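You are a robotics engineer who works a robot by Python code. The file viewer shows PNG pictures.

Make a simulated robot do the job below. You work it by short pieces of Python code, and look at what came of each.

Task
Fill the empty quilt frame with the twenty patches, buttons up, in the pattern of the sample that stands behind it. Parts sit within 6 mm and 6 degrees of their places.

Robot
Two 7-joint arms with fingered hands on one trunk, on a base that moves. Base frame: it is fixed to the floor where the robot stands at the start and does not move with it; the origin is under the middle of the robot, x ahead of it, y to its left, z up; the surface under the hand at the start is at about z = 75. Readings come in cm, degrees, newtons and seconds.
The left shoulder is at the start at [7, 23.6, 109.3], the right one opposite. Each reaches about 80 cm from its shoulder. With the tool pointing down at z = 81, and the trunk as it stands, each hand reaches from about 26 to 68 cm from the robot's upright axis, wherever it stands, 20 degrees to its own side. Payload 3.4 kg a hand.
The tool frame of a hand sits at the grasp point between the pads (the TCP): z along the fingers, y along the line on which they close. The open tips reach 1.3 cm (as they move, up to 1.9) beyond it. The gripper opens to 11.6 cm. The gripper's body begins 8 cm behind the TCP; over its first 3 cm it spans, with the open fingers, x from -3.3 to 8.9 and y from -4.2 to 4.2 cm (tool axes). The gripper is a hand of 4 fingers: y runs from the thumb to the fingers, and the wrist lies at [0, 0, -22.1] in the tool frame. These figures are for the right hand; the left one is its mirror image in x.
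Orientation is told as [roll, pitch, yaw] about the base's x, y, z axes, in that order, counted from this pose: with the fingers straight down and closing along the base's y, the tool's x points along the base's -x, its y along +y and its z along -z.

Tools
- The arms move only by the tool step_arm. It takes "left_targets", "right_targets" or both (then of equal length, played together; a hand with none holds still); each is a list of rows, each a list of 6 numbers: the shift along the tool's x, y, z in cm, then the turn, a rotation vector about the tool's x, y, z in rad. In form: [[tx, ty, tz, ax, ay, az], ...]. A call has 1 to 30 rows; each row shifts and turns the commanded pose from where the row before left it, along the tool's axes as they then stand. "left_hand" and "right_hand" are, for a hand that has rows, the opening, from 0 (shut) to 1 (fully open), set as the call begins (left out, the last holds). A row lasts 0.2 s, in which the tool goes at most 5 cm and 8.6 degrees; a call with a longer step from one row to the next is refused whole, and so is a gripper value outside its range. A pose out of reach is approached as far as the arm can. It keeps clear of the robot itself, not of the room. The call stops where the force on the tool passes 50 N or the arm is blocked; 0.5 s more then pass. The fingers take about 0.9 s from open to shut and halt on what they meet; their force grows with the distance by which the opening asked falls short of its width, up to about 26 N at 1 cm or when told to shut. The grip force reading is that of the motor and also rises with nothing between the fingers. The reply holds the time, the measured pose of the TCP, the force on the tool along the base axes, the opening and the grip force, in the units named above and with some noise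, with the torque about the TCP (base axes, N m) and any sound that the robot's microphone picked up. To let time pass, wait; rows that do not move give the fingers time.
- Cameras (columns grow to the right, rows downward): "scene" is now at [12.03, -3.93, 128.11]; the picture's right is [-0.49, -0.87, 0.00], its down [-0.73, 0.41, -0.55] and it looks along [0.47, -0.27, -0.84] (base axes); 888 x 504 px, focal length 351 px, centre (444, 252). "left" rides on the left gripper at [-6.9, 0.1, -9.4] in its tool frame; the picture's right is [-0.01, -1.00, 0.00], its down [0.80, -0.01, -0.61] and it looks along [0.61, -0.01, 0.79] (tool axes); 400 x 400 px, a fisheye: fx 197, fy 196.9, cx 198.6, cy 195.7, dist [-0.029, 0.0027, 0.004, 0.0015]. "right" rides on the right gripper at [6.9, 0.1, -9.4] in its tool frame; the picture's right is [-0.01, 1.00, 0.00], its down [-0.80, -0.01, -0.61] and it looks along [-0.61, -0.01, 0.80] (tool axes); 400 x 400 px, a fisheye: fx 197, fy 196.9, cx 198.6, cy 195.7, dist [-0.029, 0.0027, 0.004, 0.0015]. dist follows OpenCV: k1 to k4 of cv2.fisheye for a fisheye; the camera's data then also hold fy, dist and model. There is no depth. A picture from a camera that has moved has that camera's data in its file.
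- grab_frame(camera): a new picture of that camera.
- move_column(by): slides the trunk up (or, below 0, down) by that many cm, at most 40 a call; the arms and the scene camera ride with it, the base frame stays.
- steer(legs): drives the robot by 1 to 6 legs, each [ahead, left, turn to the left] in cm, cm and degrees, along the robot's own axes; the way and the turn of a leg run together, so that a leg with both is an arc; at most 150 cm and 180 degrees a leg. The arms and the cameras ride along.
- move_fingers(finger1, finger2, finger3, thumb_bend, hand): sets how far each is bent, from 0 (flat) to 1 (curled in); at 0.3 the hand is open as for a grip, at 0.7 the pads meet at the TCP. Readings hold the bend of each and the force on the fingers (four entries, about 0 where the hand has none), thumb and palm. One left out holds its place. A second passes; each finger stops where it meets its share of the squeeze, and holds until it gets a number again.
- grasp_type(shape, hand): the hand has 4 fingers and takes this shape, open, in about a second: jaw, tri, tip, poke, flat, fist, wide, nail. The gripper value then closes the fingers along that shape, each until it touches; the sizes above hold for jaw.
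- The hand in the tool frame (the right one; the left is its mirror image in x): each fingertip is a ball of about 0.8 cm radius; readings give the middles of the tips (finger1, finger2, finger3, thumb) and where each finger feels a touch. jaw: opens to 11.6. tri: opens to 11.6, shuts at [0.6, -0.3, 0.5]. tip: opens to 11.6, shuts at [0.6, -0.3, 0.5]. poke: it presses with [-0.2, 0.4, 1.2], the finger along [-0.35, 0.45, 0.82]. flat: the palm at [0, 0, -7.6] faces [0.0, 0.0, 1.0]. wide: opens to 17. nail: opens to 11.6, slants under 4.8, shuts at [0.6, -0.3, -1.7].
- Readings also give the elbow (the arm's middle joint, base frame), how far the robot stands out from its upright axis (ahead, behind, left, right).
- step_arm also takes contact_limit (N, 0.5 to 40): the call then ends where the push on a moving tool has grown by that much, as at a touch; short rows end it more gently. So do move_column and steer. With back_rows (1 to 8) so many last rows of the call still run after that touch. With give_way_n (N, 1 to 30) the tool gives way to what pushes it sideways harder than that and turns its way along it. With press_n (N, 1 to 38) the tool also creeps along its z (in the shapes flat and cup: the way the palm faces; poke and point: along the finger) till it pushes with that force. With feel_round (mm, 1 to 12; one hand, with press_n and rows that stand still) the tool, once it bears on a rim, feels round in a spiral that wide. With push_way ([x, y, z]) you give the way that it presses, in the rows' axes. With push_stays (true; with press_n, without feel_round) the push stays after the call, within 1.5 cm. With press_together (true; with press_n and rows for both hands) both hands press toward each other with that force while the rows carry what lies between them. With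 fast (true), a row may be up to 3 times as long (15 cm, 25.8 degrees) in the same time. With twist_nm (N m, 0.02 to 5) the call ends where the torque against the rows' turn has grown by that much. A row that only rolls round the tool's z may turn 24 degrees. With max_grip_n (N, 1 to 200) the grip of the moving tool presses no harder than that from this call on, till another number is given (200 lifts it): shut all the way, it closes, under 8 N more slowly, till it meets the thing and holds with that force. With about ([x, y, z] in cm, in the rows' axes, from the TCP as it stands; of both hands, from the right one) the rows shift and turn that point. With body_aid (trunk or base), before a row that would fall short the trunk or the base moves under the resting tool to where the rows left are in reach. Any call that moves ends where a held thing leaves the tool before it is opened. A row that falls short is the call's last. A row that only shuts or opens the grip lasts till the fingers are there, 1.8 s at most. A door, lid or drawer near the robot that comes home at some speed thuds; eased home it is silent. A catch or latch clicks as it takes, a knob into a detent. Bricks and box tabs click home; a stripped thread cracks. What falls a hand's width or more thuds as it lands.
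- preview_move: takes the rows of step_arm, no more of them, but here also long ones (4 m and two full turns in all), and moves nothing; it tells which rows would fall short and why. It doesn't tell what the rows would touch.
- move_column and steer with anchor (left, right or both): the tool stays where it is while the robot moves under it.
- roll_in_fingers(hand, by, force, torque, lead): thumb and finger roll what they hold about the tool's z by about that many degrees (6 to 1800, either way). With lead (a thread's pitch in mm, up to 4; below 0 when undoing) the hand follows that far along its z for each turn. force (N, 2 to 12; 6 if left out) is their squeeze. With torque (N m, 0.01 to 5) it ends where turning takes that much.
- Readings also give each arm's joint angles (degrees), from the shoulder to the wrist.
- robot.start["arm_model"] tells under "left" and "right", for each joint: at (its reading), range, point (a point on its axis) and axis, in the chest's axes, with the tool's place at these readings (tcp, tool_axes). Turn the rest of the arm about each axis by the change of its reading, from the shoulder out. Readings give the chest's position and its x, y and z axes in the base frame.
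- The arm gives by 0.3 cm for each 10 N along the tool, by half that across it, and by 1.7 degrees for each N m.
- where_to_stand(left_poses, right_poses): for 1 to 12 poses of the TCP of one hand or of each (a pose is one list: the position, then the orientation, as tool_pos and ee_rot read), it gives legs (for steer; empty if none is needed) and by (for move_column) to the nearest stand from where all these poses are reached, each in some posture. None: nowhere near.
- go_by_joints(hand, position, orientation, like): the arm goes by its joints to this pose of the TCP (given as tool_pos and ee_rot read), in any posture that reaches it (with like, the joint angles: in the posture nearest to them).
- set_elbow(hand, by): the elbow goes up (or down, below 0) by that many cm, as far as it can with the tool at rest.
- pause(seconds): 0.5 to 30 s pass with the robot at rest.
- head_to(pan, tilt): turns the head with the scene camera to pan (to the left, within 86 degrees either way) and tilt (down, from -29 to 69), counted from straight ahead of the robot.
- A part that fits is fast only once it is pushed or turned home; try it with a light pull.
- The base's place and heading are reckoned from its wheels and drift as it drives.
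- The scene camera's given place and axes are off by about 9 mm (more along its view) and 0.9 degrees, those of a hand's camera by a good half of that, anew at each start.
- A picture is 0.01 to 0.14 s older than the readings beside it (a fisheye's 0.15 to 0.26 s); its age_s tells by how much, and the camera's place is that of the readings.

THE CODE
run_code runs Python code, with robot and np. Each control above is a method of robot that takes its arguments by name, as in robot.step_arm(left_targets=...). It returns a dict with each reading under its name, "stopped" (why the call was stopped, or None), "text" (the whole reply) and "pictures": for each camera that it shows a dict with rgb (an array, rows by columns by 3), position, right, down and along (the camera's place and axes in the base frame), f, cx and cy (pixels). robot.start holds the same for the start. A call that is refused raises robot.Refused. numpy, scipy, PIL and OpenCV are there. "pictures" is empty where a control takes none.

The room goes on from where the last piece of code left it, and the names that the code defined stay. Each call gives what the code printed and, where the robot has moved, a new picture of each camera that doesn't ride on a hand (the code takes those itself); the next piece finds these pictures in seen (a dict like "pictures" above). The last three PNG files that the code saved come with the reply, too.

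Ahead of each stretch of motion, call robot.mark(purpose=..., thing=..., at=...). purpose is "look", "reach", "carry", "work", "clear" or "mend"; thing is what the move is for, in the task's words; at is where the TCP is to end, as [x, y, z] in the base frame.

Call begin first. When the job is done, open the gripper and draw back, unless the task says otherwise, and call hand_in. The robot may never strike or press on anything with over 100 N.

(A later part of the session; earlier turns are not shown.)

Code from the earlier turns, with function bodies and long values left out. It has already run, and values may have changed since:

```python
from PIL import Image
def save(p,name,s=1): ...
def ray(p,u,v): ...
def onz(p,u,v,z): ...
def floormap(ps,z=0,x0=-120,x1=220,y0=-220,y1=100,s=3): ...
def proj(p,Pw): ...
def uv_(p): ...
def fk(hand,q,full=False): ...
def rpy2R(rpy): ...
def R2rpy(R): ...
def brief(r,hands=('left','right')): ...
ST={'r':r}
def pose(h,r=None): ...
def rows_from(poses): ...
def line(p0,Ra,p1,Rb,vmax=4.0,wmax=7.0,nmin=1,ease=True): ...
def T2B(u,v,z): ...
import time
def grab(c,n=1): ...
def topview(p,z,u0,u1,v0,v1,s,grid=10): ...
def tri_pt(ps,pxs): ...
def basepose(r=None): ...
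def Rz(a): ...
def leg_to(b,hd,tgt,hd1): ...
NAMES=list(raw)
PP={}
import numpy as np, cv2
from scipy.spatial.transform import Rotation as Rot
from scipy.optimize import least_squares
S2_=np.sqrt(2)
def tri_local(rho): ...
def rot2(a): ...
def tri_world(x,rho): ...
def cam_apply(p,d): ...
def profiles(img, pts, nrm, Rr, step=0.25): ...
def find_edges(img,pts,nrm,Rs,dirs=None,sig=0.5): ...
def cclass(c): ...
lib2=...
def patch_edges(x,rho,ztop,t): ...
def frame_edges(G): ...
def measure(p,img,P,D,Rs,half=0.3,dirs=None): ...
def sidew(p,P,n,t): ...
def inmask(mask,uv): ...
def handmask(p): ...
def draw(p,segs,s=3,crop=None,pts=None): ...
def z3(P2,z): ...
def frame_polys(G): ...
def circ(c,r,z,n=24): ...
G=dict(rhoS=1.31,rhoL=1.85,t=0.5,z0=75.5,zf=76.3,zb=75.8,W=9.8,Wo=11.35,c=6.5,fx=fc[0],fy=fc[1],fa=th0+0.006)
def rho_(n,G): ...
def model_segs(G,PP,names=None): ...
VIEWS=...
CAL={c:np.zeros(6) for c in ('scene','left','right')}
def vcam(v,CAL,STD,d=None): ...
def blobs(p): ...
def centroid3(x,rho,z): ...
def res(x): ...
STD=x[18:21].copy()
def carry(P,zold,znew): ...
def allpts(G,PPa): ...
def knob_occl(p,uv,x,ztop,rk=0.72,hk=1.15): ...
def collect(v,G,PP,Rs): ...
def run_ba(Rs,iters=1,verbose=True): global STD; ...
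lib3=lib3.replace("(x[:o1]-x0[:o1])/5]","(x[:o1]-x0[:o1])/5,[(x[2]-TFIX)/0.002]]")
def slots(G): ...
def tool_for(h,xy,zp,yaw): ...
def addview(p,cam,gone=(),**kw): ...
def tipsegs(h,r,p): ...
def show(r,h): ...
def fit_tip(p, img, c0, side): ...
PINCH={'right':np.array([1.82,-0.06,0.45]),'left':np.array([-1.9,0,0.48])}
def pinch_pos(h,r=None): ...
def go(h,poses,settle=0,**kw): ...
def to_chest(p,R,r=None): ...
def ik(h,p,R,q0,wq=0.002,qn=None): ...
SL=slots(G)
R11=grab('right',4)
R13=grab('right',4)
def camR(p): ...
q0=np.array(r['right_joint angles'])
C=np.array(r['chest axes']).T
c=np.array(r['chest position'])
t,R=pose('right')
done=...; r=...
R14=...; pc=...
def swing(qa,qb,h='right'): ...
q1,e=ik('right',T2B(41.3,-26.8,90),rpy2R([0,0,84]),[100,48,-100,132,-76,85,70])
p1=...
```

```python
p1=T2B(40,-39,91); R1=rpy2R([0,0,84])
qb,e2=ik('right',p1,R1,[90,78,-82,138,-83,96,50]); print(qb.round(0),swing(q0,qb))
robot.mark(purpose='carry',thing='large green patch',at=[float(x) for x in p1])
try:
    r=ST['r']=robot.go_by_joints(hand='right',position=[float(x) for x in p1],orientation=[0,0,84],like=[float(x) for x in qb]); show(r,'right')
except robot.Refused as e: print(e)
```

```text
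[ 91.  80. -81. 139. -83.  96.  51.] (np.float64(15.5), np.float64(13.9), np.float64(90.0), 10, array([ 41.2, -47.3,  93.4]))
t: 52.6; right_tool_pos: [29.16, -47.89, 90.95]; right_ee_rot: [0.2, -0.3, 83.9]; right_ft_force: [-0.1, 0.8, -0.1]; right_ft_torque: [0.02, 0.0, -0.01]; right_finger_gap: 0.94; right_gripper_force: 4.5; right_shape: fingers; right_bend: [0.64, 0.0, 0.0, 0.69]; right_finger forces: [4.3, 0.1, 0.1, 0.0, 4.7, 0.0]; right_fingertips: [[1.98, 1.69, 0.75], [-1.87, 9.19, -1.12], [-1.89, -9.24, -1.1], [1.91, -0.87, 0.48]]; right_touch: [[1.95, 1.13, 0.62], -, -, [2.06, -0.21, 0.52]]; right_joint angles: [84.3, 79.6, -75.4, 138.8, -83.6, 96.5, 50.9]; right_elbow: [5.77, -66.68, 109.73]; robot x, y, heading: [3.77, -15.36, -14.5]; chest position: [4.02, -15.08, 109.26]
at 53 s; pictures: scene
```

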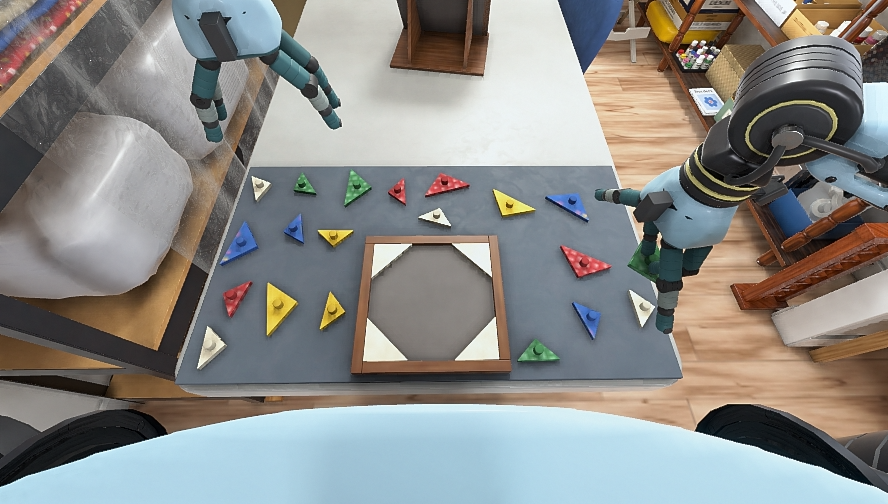

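```python
def path(ways,vmax=4.0,wmax=7.5,acc=3):
    # ways: list of (p,R) or p (via points); smooth B-spline-like path with eased ends, orientation slerped from first to last
    P=np.array([w[0] if isinstance(w,tuple) else w for w in ways]); Ra,Rb=ways[0][1],ways[-1][1]
    Q=P.copy()
    for _ in range(4):
        Q=np.vstack([Q[:1]]+[np.vstack([0.75*a+0.25*b,0.25*a+0.75*b]) for a,b in zip(Q[:-1],Q[1:])]+[Q[-1:]])
    sL=np.r_[0,np.cumsum(np.linalg.norm(np.diff(Q,axis=0),axis=1))]
    return Q,sL,Ra,Rb
def curve(ways,dyaw=None,vmax=4.2,wmax=8.0,turn=(0.0,1.0)):
    Q,sL,Ra,Rb=path(ways)
    if dyaw is None: dyaw=R2rpy(Rb)[2]-R2rpy(Ra)[2]; dyaw=(dyaw+180)%360-180
    rem=Rot.from_matrix((Rz(dyaw)@Ra).T@Rb).as_rotvec()
    for n in range(2,80):
        t=np.linspace(0,1,n+1); ta=min(0.45,2.5/n)
        vel=np.minimum(1,np.minimum(t[:-1]+0.5/n,1-t[:-1]-0.5/n)/ta); s=np.r_[0,np.cumsum(vel)]/vel.sum()
        ps=np.stack([np.interp(s*sL[-1],sL,Q[:,k]) for k in range(3)],1)
        so=np.clip((s-turn[0])/(turn[1]-turn[0]),0,1)
        Rs=[Rz(dyaw*a)@Ra@Rot.from_rotvec(rem*a).as_matrix() for a in so]
        out=list(zip(ps,Rs)); rows=np.array(rows_from(out))
        if np.linalg.norm(rows[:,:3],axis=1).max()<=vmax and np.degrees(np.linalg.norm(rows[:,3:],axis=1).max())<=wmax: return out
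PINCH['right']=np.array([1.85,0.25,0.55])
p1,R1=tool_for('right',SL['gC'][:2]+0.3*np.array([np.cos(SL['gC'][2]),np.sin(SL['gC'][2])]),80.7,120.8)
p0,Ra=pose('right')
ps=curve([(p0,Ra),np.r_[p1[:2],85],(p1,R1)])
print(len(ps),robot.preview_move(right_targets=rows_from(ps))['text'])
robot.mark(purpose='carry',thing='large green patch',at=[float(x) for x in p1-[0,0,2.4]])
r=go('right',ps,settle=2); show(r,'right'); print(p1)
R15=grab('right',4); r15=r; pc=cam_apply(R15,CAL['right'])
t,R=pose('right'); print((R.T@(R15['position']-t)).round(2))
Image.fromarray(draw(pc,model_segs(G,PP),4,(0,0,400,320))).save('b.png')
```

```text
10 every row is in reach
right fingertips at the last pose, as now bent (base frame): [[38.3, -28.9, 80.5], [29.9, -29.5, 82.3], [45.7, -20.1, 82.3], [40.4, -27.6, 80.8]]
t: 55.0; right_tool_pos: [38.77, -26.31, 81.34]; right_ee_rot: [0.1, 0.6, 120.9]; right_ft_force: [0.8, -0.4, 0.2]; right_mean force: [0.7, 0.14, -0.42]; right_ft_torque: [-0.02, 0.03, 0.0]; right_finger_gap: 0.93; right_gripper_force: 4.3; right_shape: fingers; right_bend: [0.63, 0.0, 0.0, 0.72]; right_finger forces: [4.3, 0.0, 0.1, 0.1, 4.5, 0.0]; right_fingertips: [[1.98, 1.69, 0.75], [-1.87, 9.19, -1.12], [-1.89, -9.24, -1.1], [1.88, -0.72, 0.42]]; right_touch: [[2.01, 1.08, 0.59], -, -, [2.03, -0.19, 0.47]]; right_joint angles: [80.7, 24.9, -91.0, 113.2, -100.1, 89.3, 43.1]; right_elbow: [27.43, -54.57, 104.81]; right joints allow a turn about the tool's z of: [130.0, -210.0]; robot x, y, heading: [3.77, -15.35, -14.5]; chest position: [4.15, -14.92, 108.98]
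[ 38.89147716 -26.55443347  81.25      ]
[ 6.97  0.03 -9.54]
at 55 s; pictures: scene, b.png
```

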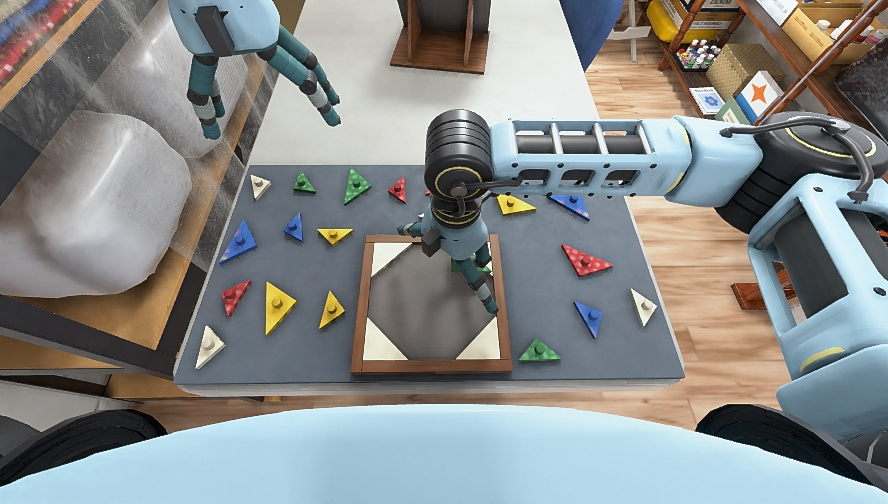

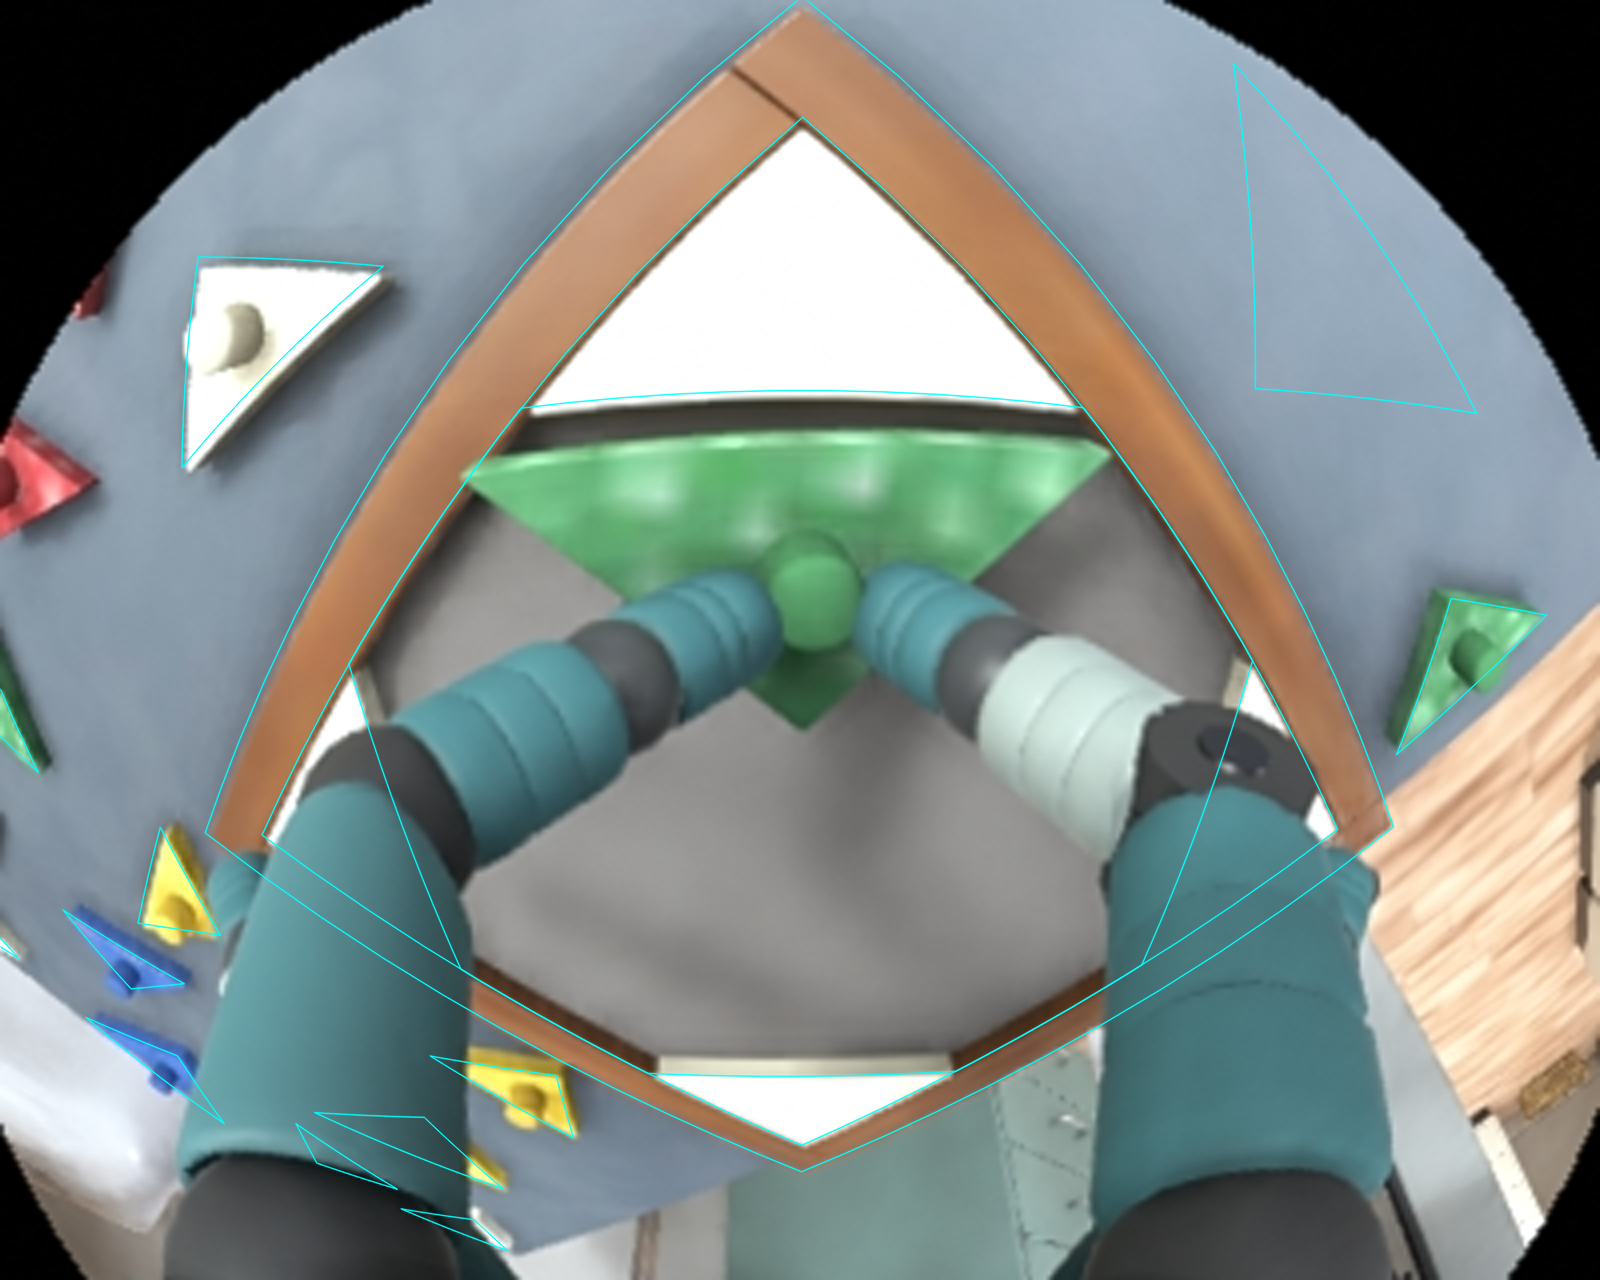

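```python
lib2=lib2.replace("'fx','fy','fa']","'fx','fy','fa','Wc']").replace("((W,W-c),(W,W),1,np.linspace(.2,.85,6)),((W,W),(W-c,W),1,np.linspace(.15,.8,6))","((G['Wc'],W-c),(G['Wc'],W),1,np.linspace(.2,.85,6)),((W,G['Wc']),(W-c,G['Wc']),1,np.linspace(.15,.8,6))")
G['Wc']=G['W']-0.03; exec(lib2)
lib3=lib3.replace("[(x[2]-TFIX)/0.002]]","[(x[2]-TFIX)/0.002,(x[2]+x[3]-ZTOUCH)/ZSD]]").replace("np.array([.03,.03,.03,.001,.001,.001])","np.array([.16,.16,.16,.005,.005,.005])")
ZTOUCH=76.66; ZSD=0.1; TFIX=0.7; G['z0']-=0.1; G['t']=0.7; exec(lib3)
def heldmask(v,col):
    cl=cclass(cv2.GaussianBlur(v['p']['rgb'],(0,0),0.8)); m=(cl==col).astype(np.uint8); m=cv2.morphologyEx(m,cv2.MORPH_CLOSE,np.ones((9,9),np.uint8))
    n,lab=cv2.connectedComponents(m); ids=set(lab[115:185,170:230].ravel())-{0}
    v['mask']=v['mask']|cv2.dilate(np.isin(lab,list(ids)).astype(np.uint8),np.ones((7,7),np.uint8))
v=addview(R13,'right',['gL2']); heldmask(v,'g')
v=addview(R15,'right',['gL2']); heldmask(v,'g')
addview(R11,'right',[])
run_ba(4,2,False); OB=run_ba(1.5,2)
pc=vcam(v,CAL,STD)
Image.fromarray(draw(pc,model_segs(G,PP),4,(0,0,400,320),pts=OB[-2]['m'])).save('b.png')
Image.fromarray(draw(pc,[],9,(100,70,300,200))).save('a.png')
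Image.fromarray(draw(pc,[],12,(130,235,270,300))).save('c.png')
```

```text
scene 477 med 0.11 [-0.03 -0.03 -0.09] [-0.01  0.1   0.04]
left 353 med 0.11 [0.04 0.06 0.04] [ 0.07 -0.01  0.03]
right 310 med 0.1 [-0.02  0.08 -0.03] [-0.03 -0.05  0.03]
scene 436 med 0.09 [ 0.03  0.03 -0.05] [ 0.04  0.09 -0.  ]
left 369 med 0.1 [ 0.04  0.07 -0.03] [ 0.05 -0.02  0.13]
right 366 med 0.13 [ 0.07 -0.01  0.09] [-0.01 -0.01 -0.14]
scene 301 med 0.1 [0.04 0.04 0.1 ] [-0.02  0.04 -0.01]
scene 316 med 0.1 [-0.01 -0.   -0.05] [-0.01 -0.02 -0.03]
right 220 med 0.12 [0.09 0.08 0.1 ] [ 0.05  0.06 -0.1 ]
right 91 med 0.16 [-0.07  0.06 -0.02] [ 0.02  0.07 -0.04]
right 193 med 0.12 [ 0.01 -0.13  0.  ] [ 0.12  0.1  -0.06]
right 201 med 0.13 [ 0.01  0.01 -0.08] [0.07 0.   0.18]
right 79 med 0.15 [-0.06 -0.05  0.09] [ 0.03 -0.04  0.02]
{'rhoS': (1.344, 0.005), 'rhoL': (1.906, 0.005), 't': (0.7, 0.001), 'z0': (75.939, 0.046), 'zf': (77.426, 0.047), 'zb': (75.8, 2.5), 'W': (9.987, 0.017), 'Wo': (11.518, 0.019), 'c': (6.72, 0.016), 'fx': (35.969, 0.056), 'fy': (-22.213, 0.054), 'fa': (-0.249, 0.002), 'Wc': (9.893, 0.016)}
scene [ 0.27  0.35 -2.07] [ 0.01  0.68 -0.01] sd [0.07 0.07 0.1 ] bias [-0.04  0.03]
left [0.26 0.47 0.02] [ 0.18 -0.04  0.24] sd [0.08 0.08 0.1 ] bias [-0.    0.05]
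right [0.12 0.14 0.92] [ 0.37  0.18 -0.16] sd [0.05 0.05 0.06] bias [0.01 0.17]
at 55 s; pictures: b.png, a.png, c.png
```

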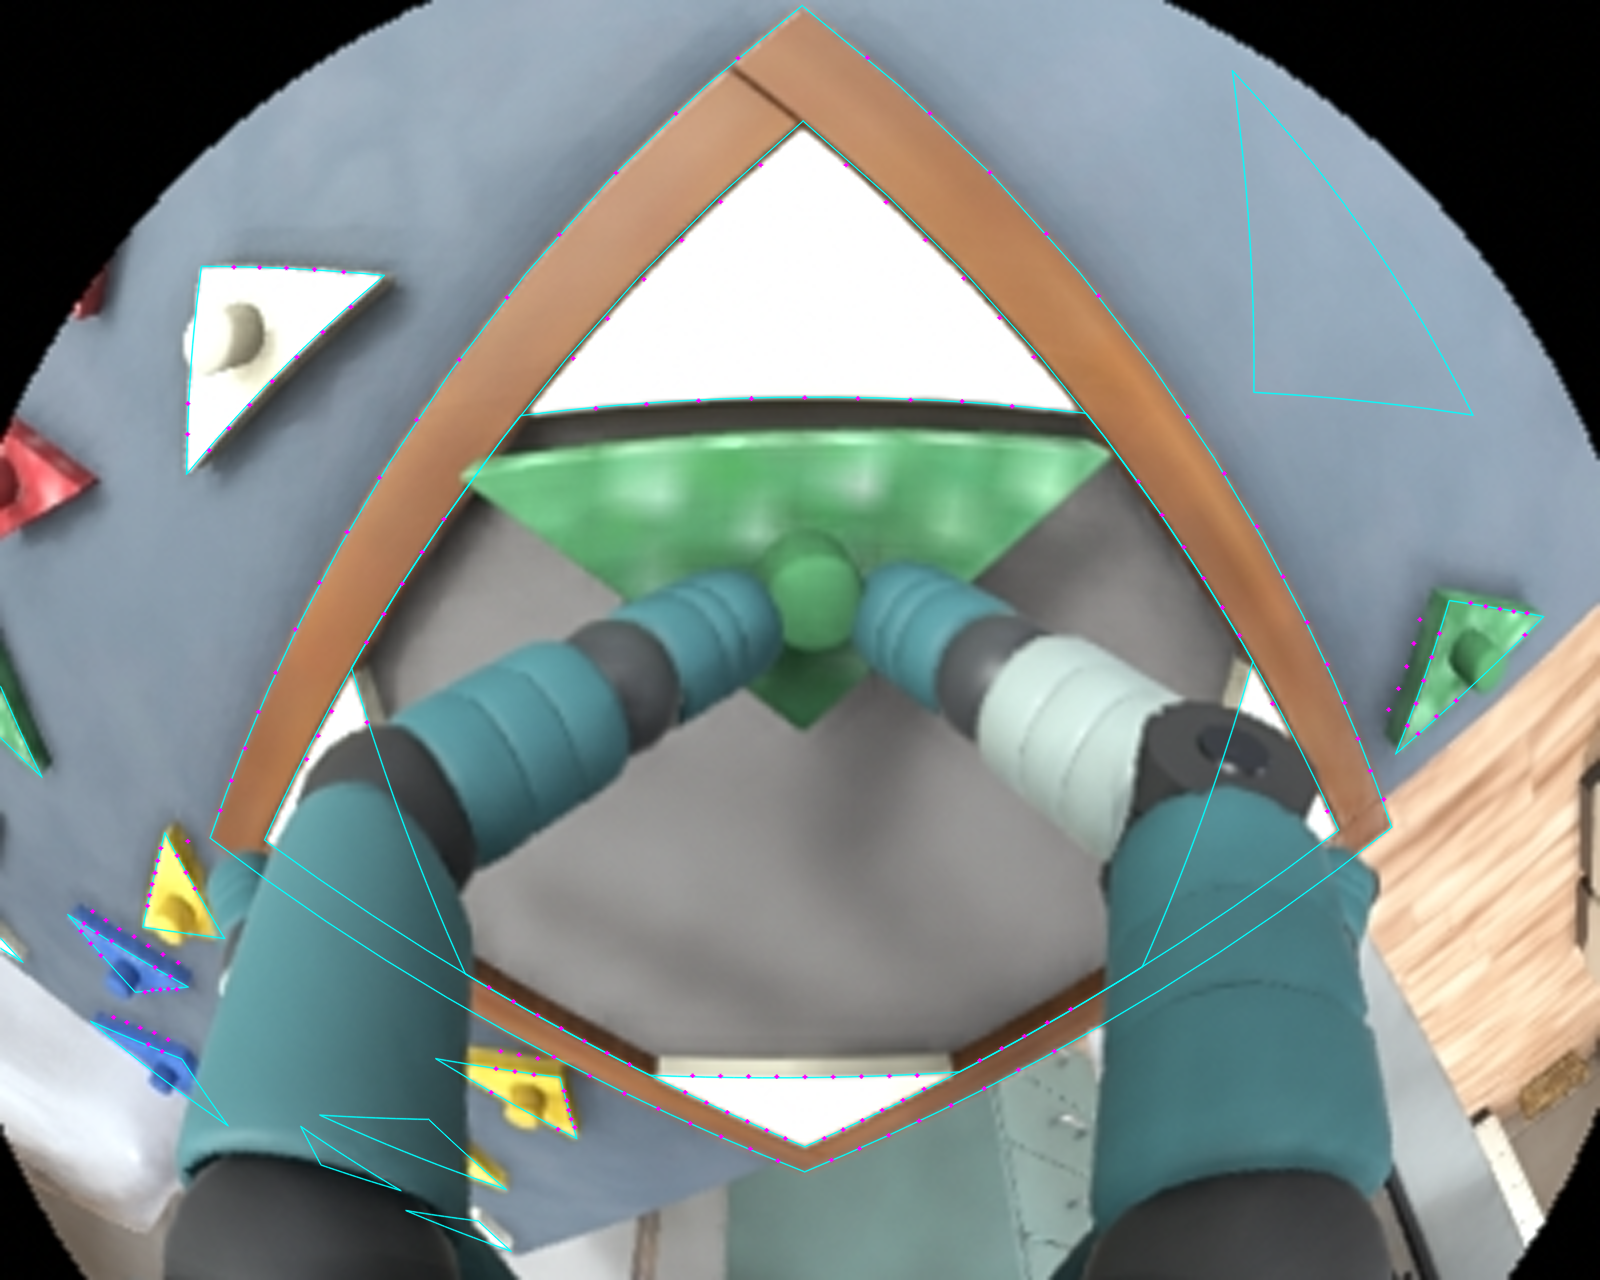

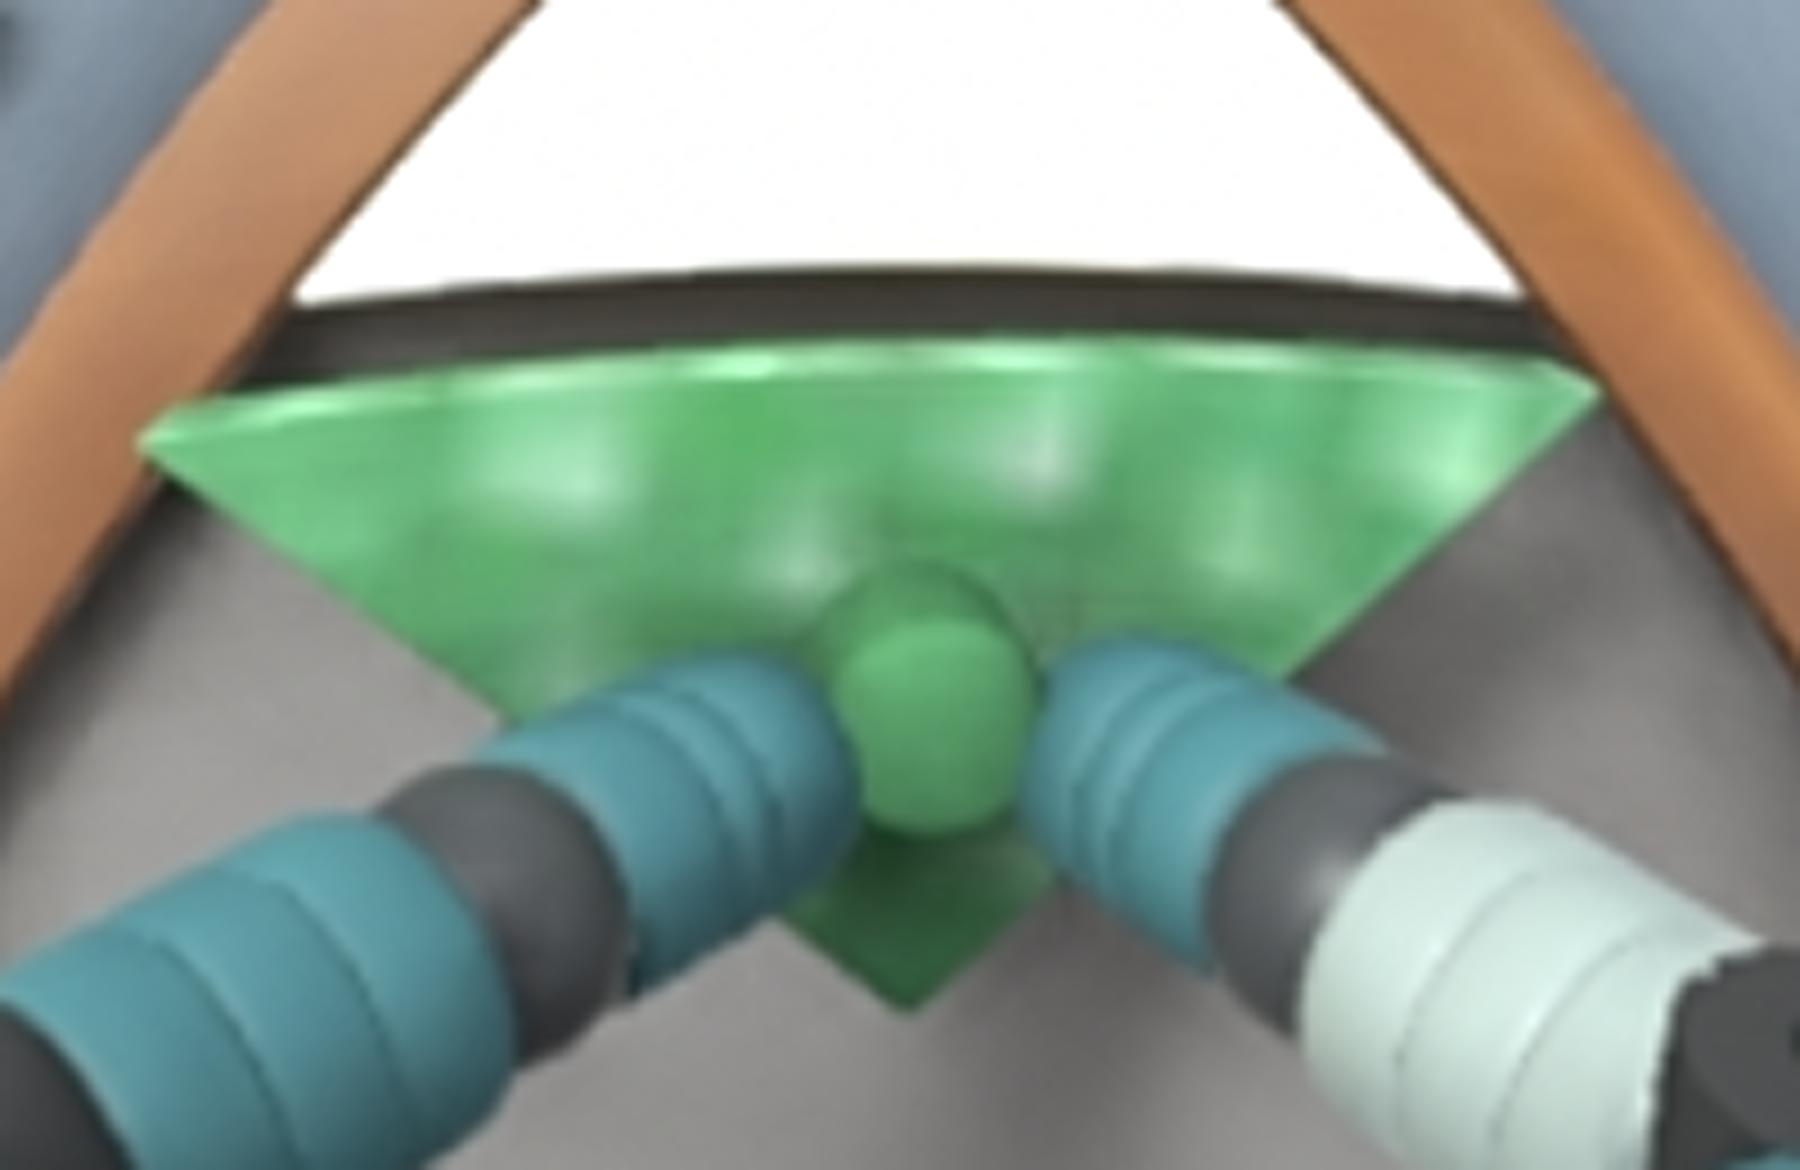

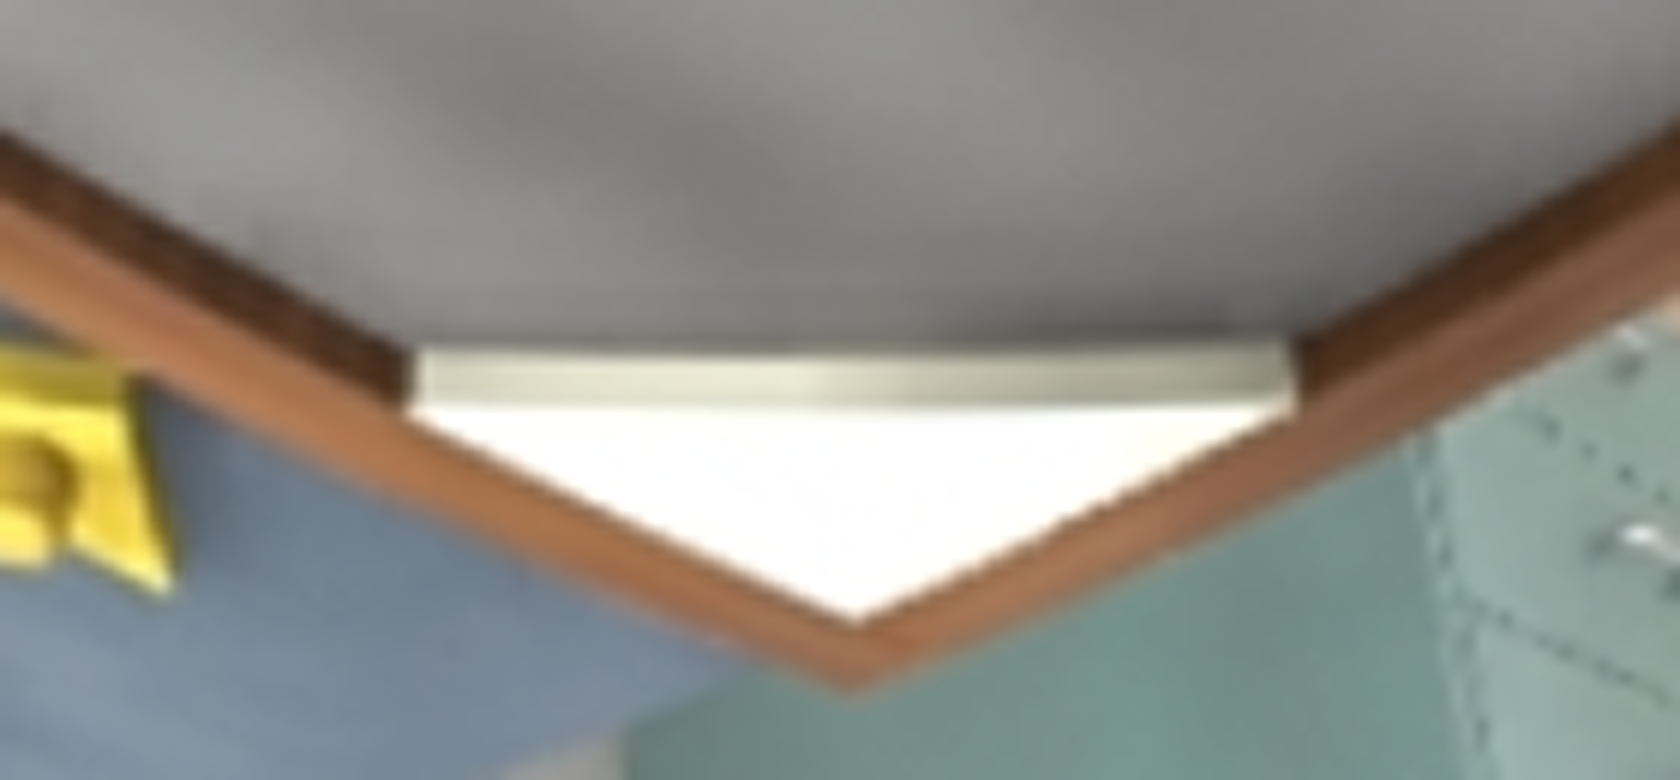

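```python
lib4=r'''
from scipy.special import erf
def twostep(img,pts,nrm,sw,Rs,sig=0.75,kmin=0.22,kmax=1.25):
    # profile = top colour | side (k x top colour, sw px wide) | outside; returns offset of the top edge
    n=len(pts); RR=Rs+3+max(0,sw.max()) if n else 1
    s,pr=profiles(img,pts,nrm,np.ceil(RR),0.5)
    offs=np.arange(-Rs,Rs+1e-6,0.125); ks=np.linspace(kmin,kmax,7)
    off=np.zeros(n); q=np.zeros(n); ci=np.zeros((n,3)); co=np.zeros((n,3)); fitq=np.zeros(n)
    for j in range(n):
        w_=max(sw[j],0); sel=(s>=-Rs-2.5)&(s<=Rs+2.5+w_); ss=s[sel]; y=pr[j,sel]
        a=0.5*(1+erf((ss[None]-offs[:,None])/(sig*S2_))); b=0.5*(1+erf((ss[None]-offs[:,None]-w_)/(sig*S2_)))
        kk=ks if w_>0.3 else np.array([1.0])
        f1=(1-a)[:,None]+kk[None,:,None]*(a-b)[:,None]
        d=ss[None]-offs[:,None]
        B=np.stack([f1,np.broadcast_to(b[:,None],f1.shape),np.broadcast_to((b*np.maximum(d-w_,0))[:,None],f1.shape),np.broadcast_to(((1-a)*np.minimum(d,0))[:,None],f1.shape)],-1)
        A=np.einsum('okmi,okmj->okij',B,B)+np.diag([1e-6,1e-6,3.0,6.0]); rhs=np.einsum('okmi,mc->okic',B,y)
        X=np.linalg.solve(A,rhs); e=(y**2).sum()-(X*rhs).sum((2,3))
        eo=e.min(1); i=int(np.clip(eo.argmin(),1,len(offs)-2)); k=e[i].argmin()
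        den=eo[i-1]-2*eo[i]+eo[i+1]
        off[j]=offs[i]+0.125*np.clip(0.5*(eo[i-1]-eo[i+1])/max(den,1e-9),-1,1)
        ci[j]=X[i,k,0]; co[j]=X[i,k,1]
        far=np.abs(offs-offs[i])>=0.99
        q[j]=0 if eo.argmin() in (0,len(offs)-1) else (eo[far].min()-eo[i])/(eo[i]+len(ss)*3*4.0)
    return off,q,ci,co
def edge_samples(rho,step=0.45,end=0.55):
    V_=tri_local(rho); P=[];D=[];E=[]
    for e in range(3):
        a,b=V_[e],V_[(e+1)%3]; L=np.linalg.norm(b-a); e0=end*(0.8 if e==0 else 1.3); e1=end*(0.8 if e==2 else 1.3)
        ts=np.linspace(e0,L-e1,int((L-e0-e1)/step)+1)
        P.append(a+(b-a)/L*ts[:,None]); D.append(np.tile((b-a)/L,(len(ts),1))); E.append(np.full(len(ts),e))
    return z3(np.vstack(P),0),z3(np.vstack(D),0),np.concatenate(E)
def geom2(p,P,D,nz,t,half=0.22):
    N=np.cross(D,nz); uv,ok=proj(p,P); a,_=proj(p,P-D*half); b,_=proj(p,P+D*half); o,_=proj(p,P+N*0.1)
    tg=b-a; tg/=np.linalg.norm(tg,axis=1)[:,None]+1e-9; n=np.stack([tg[:,1],-tg[:,0]],1); n*=np.sign(((o-uv)*n).sum(1))[:,None]
    pts=a[:,None]+(b-a)[:,None]*np.linspace(0,1,7)[None,:,None]+(uv-(a+b)/2)[:,None]
    sw=((proj(p,P-np.asarray(t).reshape(-1,1)*nz)[0]-uv)*n).sum(1)
    h,w=p['rgb'].shape[:2]; ok&=(uv[:,0]>6)&(uv[:,0]<w-7)&(uv[:,1]>6)&(uv[:,1]<h-7)
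    if p.get('model')=='fisheye': ok&=np.hypot(uv[:,0]-199,uv[:,1]-196)<203
    return uv,n,pts,sw,ok,((o-uv)*n).sum(1)*10
def finger_mask(h,p,mid=0.0,half=1.3):
    # outline of the two pinching fingers and the palm, in the hand camera's picture
    m=np.zeros((400,400),np.uint8); cx=199.0+mid*18.5
    for sg in (-1,1):
        tx=cx+sg*half*18.3; f=lambda x:199+sg*x
        for a,b,rad in (((tx,154),(tx+sg*23,166),15),((tx+sg*23,166),(f(72)+sg*(half-1.3)*6,187),24),((f(72),187),(f(112),205),28),((f(112),215),(f(120),310),38),((f(135),222),(f(135),240),16)):
            cv2.line(m,(int(a[0]),int(a[1])),(int(b[0]),int(b[1])),1,2*rad)
    m[296:]=1
    return m
def pose6(x): return x[:3],Rz(np.degrees(x[3]))@Rot.from_rotvec([x[4],x[5],0]).as_matrix()
def held_hull(p,x,rho,t):
    c,Rm=pose6(x); V_=tri_local(rho)
    uv=proj(p,np.vstack([z3(V_,0),z3(V_,-t)])@Rm.T+c)[0]
    E=np.vstack([a+(b-a)*np.linspace(0,1,8)[:,None] for a,b in zip(V_,np.roll(V_,-1,0))])
    uv=proj(p,np.vstack([z3(E,0),z3(E,-t),circ([0,0],0.7,1.0)])@Rm.T+c)[0]
    m=np.zeros(p['rgb'].shape[:2],np.uint8); cv2.fillConvexPoly(m,cv2.convexHull(np.round(uv).astype(np.int32)),1); return m
def colour_ok(c,col):
    c=np.maximum(c,1); r,g,b=c.T
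    return {'r':(r>g*1.15)&(r>b*1.12),'g':(g>r*1.12)&(g>b*1.1),'b':(b>r*1.05)&(b>g*1.15),'y':(r>b*1.25)&(g>b*1.2),'w':(r>b*0.97)&(r>g*0.93)&(r<b*1.5)&(r>90)}[col]
def fit_patch(p,img,x0,rho,col,mask,sd,Rss=(5,3,1.5,1.5),knob=True,ew=None,x_init=None):
    # x = centre of the top face (3), yaw, two tilts; sd = prior spreads
    P,D,E=edge_samples(rho); x=np.array(x0 if x_init is None else x_init,float); x0=np.array(x0,float); sd=np.array(sd,float); t=G['t']; info={}
    for Rs in Rss:
        c,Rm=pose6(x); Pw=P@Rm.T+c; uv,n,pts,sw,ok,sc=geom2(p,Pw,D@Rm.T,Rm[:,2],t)
        ok&=~inmask(mask,uv)&~inmask(mask,uv+n*(np.maximum(sw,0)+1.5)[:,None])&~inmask(mask,uv-n*1.5)&(sc>2)
        hull=cv2.convexHull(proj(p,np.vstack([circ([0,0],0.7,0),circ([0,0],0.7,1.0)])@Rm.T+c)[0].astype(np.float32))
        ok&=np.array([cv2.pointPolygonTest(hull,(float(a),float(b)),True)<-2.5 for a,b in uv])
        w0=np.ones(len(P)) if ew is None else ew(Pw,D@Rm.T); ok&=w0>0
        i=np.where(ok)[0]
        if len(i)<3: return x,dict(n=0,m=np.zeros((0,2)),med=9,sd=sd,per=[0,0,0],cov=np.diag(sd**2))
        swi=np.where(w0[i]<0.9,np.minimum(sw[i],0),sw[i])
        off,q,ci,co=twostep(img,pts[i],n[i],swi,Rs)
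        g=(q>0.25)&colour_ok(ci,col); i=i[g]; w=np.minimum(1,q[g]/1.5)**0.5*w0[i]
        hs=np.where(swi[g]>0.3,0.5,0.0); m=uv[i]+n[i]*(off[g]+hs*swi[g])[:,None]; Pl=P[i]-hs[:,None]*np.array([0,0,t]); nn=n[i]; mtop=uv[i]+n[i]*off[g][:,None]
        if knob and Rs<=3:
            ang=np.linspace(0,2*np.pi,28,endpoint=False); Nl=np.c_[np.cos(ang),np.sin(ang),0*ang]; Dl=np.c_[-np.sin(ang),np.cos(ang),0*ang]
            for zk in (HK,0.0):
                Kl=Nl*RK+[0,0,zk]; uvk,nk,ptk,swk,okk,_=geom2(p,Kl@Rm.T+c,Dl@Rm.T,Rm[:,2],HK,half=0.06)
                okk&=~inmask(mask,uvk)&((swk>3) if zk==0 else (np.abs(swk)>3))
                j=np.where(okk)[0]
                if len(j):
                    o2,mg,_,_=find_edges(img,ptk[j],nk[j],min(Rs,2.5)); gg=mg>6; j=j[gg]
                    m=np.vstack([m,uvk[j]+nk[j]*o2[gg][:,None]]); mtop=np.vstack([mtop,uvk[j]+nk[j]*o2[gg][:,None]]); Pl=np.vstack([Pl,Kl[j]]); nn=np.vstack([nn,nk[j]]); w=np.r_[w,0.5*np.minimum(1,mg[gg]/15)]
        if len(m)<3: return x,dict(n=0,m=np.zeros((0,2)),med=9,sd=sd,per=[0,0,0],cov=np.diag(sd**2))
        def res(x):
            c,Rm=pose6(x); return np.r_[((proj(p,Pl@Rm.T+c)[0]-m)*nn).sum(1)*w/0.35,(x-x0)/sd]
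        k=len(m)
        def loss(z):
            rho_=np.vstack([z,np.ones_like(z),0*z]); zz=z[:k]; rho_[0,:k]=np.log1p(zz); rho_[1,:k]=1/(1+zz); rho_[2,:k]=-1/(1+zz)**2; return rho_
        s=least_squares(res,x,loss=loss,f_scale=1.0 if Rs<=2 else 3.0,x_scale=np.minimum(sd,[.1,.1,.1,.02,.02,.02])); x=s.x
    cov=np.linalg.inv(s.jac.T@s.jac)
    return x,dict(n=len(i),m=mtop,med=float(np.median(np.abs(s.fun[:k]*0.35/w))),sd=np.sqrt(np.diag(cov)),cov=cov,per=[int((E[i]==e).sum()) for e in range(3)])
def fit_cam(p0,img,mask,others=(),Rss=(5,3,1.5),sdp=0.15,sdr=0.005,useframe=True,occupied=None):
    # camera pose from the frame's edges and from patches lying on the mat
    P,D,K=frame_edges(G); tt=np.where(K==3,G['zf']-G['z0'],np.where(K==1,0,G['t'])); col=np.where(K<2,'w','n'); wt=np.ones(len(P))
    if occupied is not None:
        oc=occupied(P,D)&(K!=1)&(K!=3); tt=np.where(oc,0,tt); wt=np.where(oc,0.25,1.0)
    if not useframe: P,D,tt,col,wt,K=P[:0],D[:0],tt[:0],col[:0],wt[:0],K[:0]
    for n in others:
        Pl,Dl,_=edge_samples(G['rho'+n[1]],0.8,0.7); Rm=Rz(np.degrees(PP[n][2])); Pw=Pl@Rm.T+np.r_[PP[n][:2],G['z0']+G['t']]
        ko=~knob_occl(p0,proj(p0,Pw)[0],PP[n],G['z0']+G['t'])
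        P=np.vstack([P,Pw[ko]]); D=np.vstack([D,(Dl@Rm.T)[ko]]); tt=np.r_[tt,np.full(ko.sum(),G['t'])]; col=np.r_[col,[n[0]]*int(ko.sum())]; wt=np.r_[wt,np.full(ko.sum(),0.6)]; K=np.r_[K,np.full(ko.sum(),9)]
    d=np.zeros(6); sd=np.array([sdp]*3+[sdr]*3)
    for Rs in Rss:
        p=cam_apply(p0,d); uv,n,pts,sw,ok,sc=geom2(p,P,D,np.array([0,0,1.]),tt,half=0.3)
        ok&=~inmask(mask,uv)&~inmask(mask,uv+n*2)&~inmask(mask,uv-n*2)&(sc>2); i=np.where(ok)[0]
        if len(i)<8: return p0,dict(n=0,d=d,med=9,m=np.zeros((0,2)))
        off,q,ci,co=twostep(img,pts[i],n[i],np.where(sw[i]>9,0,sw[i]),Rs,kmax=1.0); cl=cclass(ci)
        g=(q>0.3)&((cl==col[i])|((col[i]=='n')&(cl=='r'))); i=i[g]; w=np.minimum(1,q[g]/1.5)**0.5*wt[i]*np.where(sw[i]>0.3,0.6,1); m=uv[i]+n[i]*off[g][:,None]; k=len(i)
        if k<8: return p0,dict(n=0,d=d,med=9,m=np.zeros((0,2)))
        wb=np.where(col[i]=='w',WB,0.0)
        res=lambda d:np.r_[(((proj(cam_apply(p0,d),P[i])[0]-m)*n[i]).sum(1)+wb)*w/0.3,d/sd]
        def loss(z):
            rho_=np.vstack([z,np.ones_like(z),0*z]); zz=z[:k]; rho_[0,:k]=np.log1p(zz); rho_[1,:k]=1/(1+zz); rho_[2,:k]=-1/(1+zz)**2; return rho_
        s=least_squares(res,d,loss=loss,f_scale=1.0 if Rs<=2 else 3.0,x_scale=sd); d=s.x
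    return cam_apply(p0,d),dict(n=k,d=d,med=float(np.median(np.abs(s.fun[:k]*0.3/w))),m=m)
def patch_segs(x,rho,col=(255,255,0)):
    c,Rm=pose6(x); V_=tri_local(rho)
    return [(z3(V_,0)@Rm.T+c,col),(z3(V_,-G['t'])@Rm.T+c,(255,128,0)),(circ([0,0],RK,HK)@Rm.T+c,(0,0,0))]
'''
open('lib4.py','w').write(lib4); exec(lib4)
RK=0.7;HK=1.0;WB=0.15
# thickness from the far corner's side face
P,D,K=frame_edges(G); pc=vcam(VIEWS[-2],CAL,STD)
Pk=P[K==0]; uv=proj(pc,Pk)[0]; j=np.argmin(np.abs(uv[:,0]-200)+np.abs(uv[:,1]-269)); print(uv[j])
for tt in (0.6,0.7,0.8): print(tt,proj(pc,Pk[j]-[0,0,tt])[0])
print(R15['rgb'][260:273,198:203].mean(1).round(0).tolist())
img=R15['rgb'].astype(np.float32); fm=finger_mask('right',R15,0.35,1.25)
t,R=pose('right',r15); x0=np.r_[pinch_pos('right',r15)-[0,0,0.9],np.radians(120.9),0,0]
mask=fm|cv2.dilate(held_hull(cam_apply(R15,CAL['right']),x0,G['rhoL'],G['t']),np.ones((11,11),np.uint8))
t0=time.time(); pc,ic=fit_cam(cam_apply(R15,CAL['right']),img,mask,[n for n in NAMES if n!='gL2']); print(ic['n'],ic['d'].round(3),ic['med'],time.time()-t0)
x,ih=fit_patch(pc,img,x0,G['rhoL'],'g',fm,[.4,.4,.2,.1,.1,.1]); print(x0.round(2),x[:3].round(2),np.degrees(x[3:]).round(1),{k:v for k,v in ih.items() if k not in('m','cov')},time.time()-t0)
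im=draw(pc,patch_segs(x,G['rhoL']),8,(100,70,300,200),pts=ih['m']); Image.fromarray(im).save('a.png')
q=dict(pc); q['rgb']=(R15['rgb']*(1-0.4*mask[...,None])).astype(np.uint8); Image.fromarray(draw(q,[],3,pts=ic['m'])).save('b.png')
```

```text
[200.75757682 268.90453973]
0.6 [200.69730705 264.89033611]
0.7 [200.68737941 264.23117618]
0.8 [200.67748555 263.57483329]
[[127.0, 125.0, 123.0], [127.0, 125.0, 122.0], [124.0, 122.0, 117.0], [125.0, 123.0, 115.0], [154.0, 151.0, 138.0], [212.0, 210.0, 191.0], [220.0, 217.0, 195.0], [217.0, 215.0, 193.0], [214.0, 214.0, 196.0], [241.0, 242.0, 231.0], [255.0, 255.0, 253.0], [255.0, 255.0, 254.0], [255.0, 255.0, 255.0]]
154 [ 0.012 -0.002 -0.083  0.001  0.     0.003] 0.13077678828488565 1.34834623336792
[ 39.51 -28.03  79.91   2.11   0.     0.  ] [ 39.69 -28.37  79.98] [120.4  -8.1   1.6] {'n': 30, 'med': 0.14087055094480871, 'sd': array([0.01693247, 0.01538006, 0.03012197, 0.00537001, 0.01873535,
       0.01102818]), 'per': [6, 18, 6]} 1.8435719013214111
at 55 s; pictures: a.png, b.png
```

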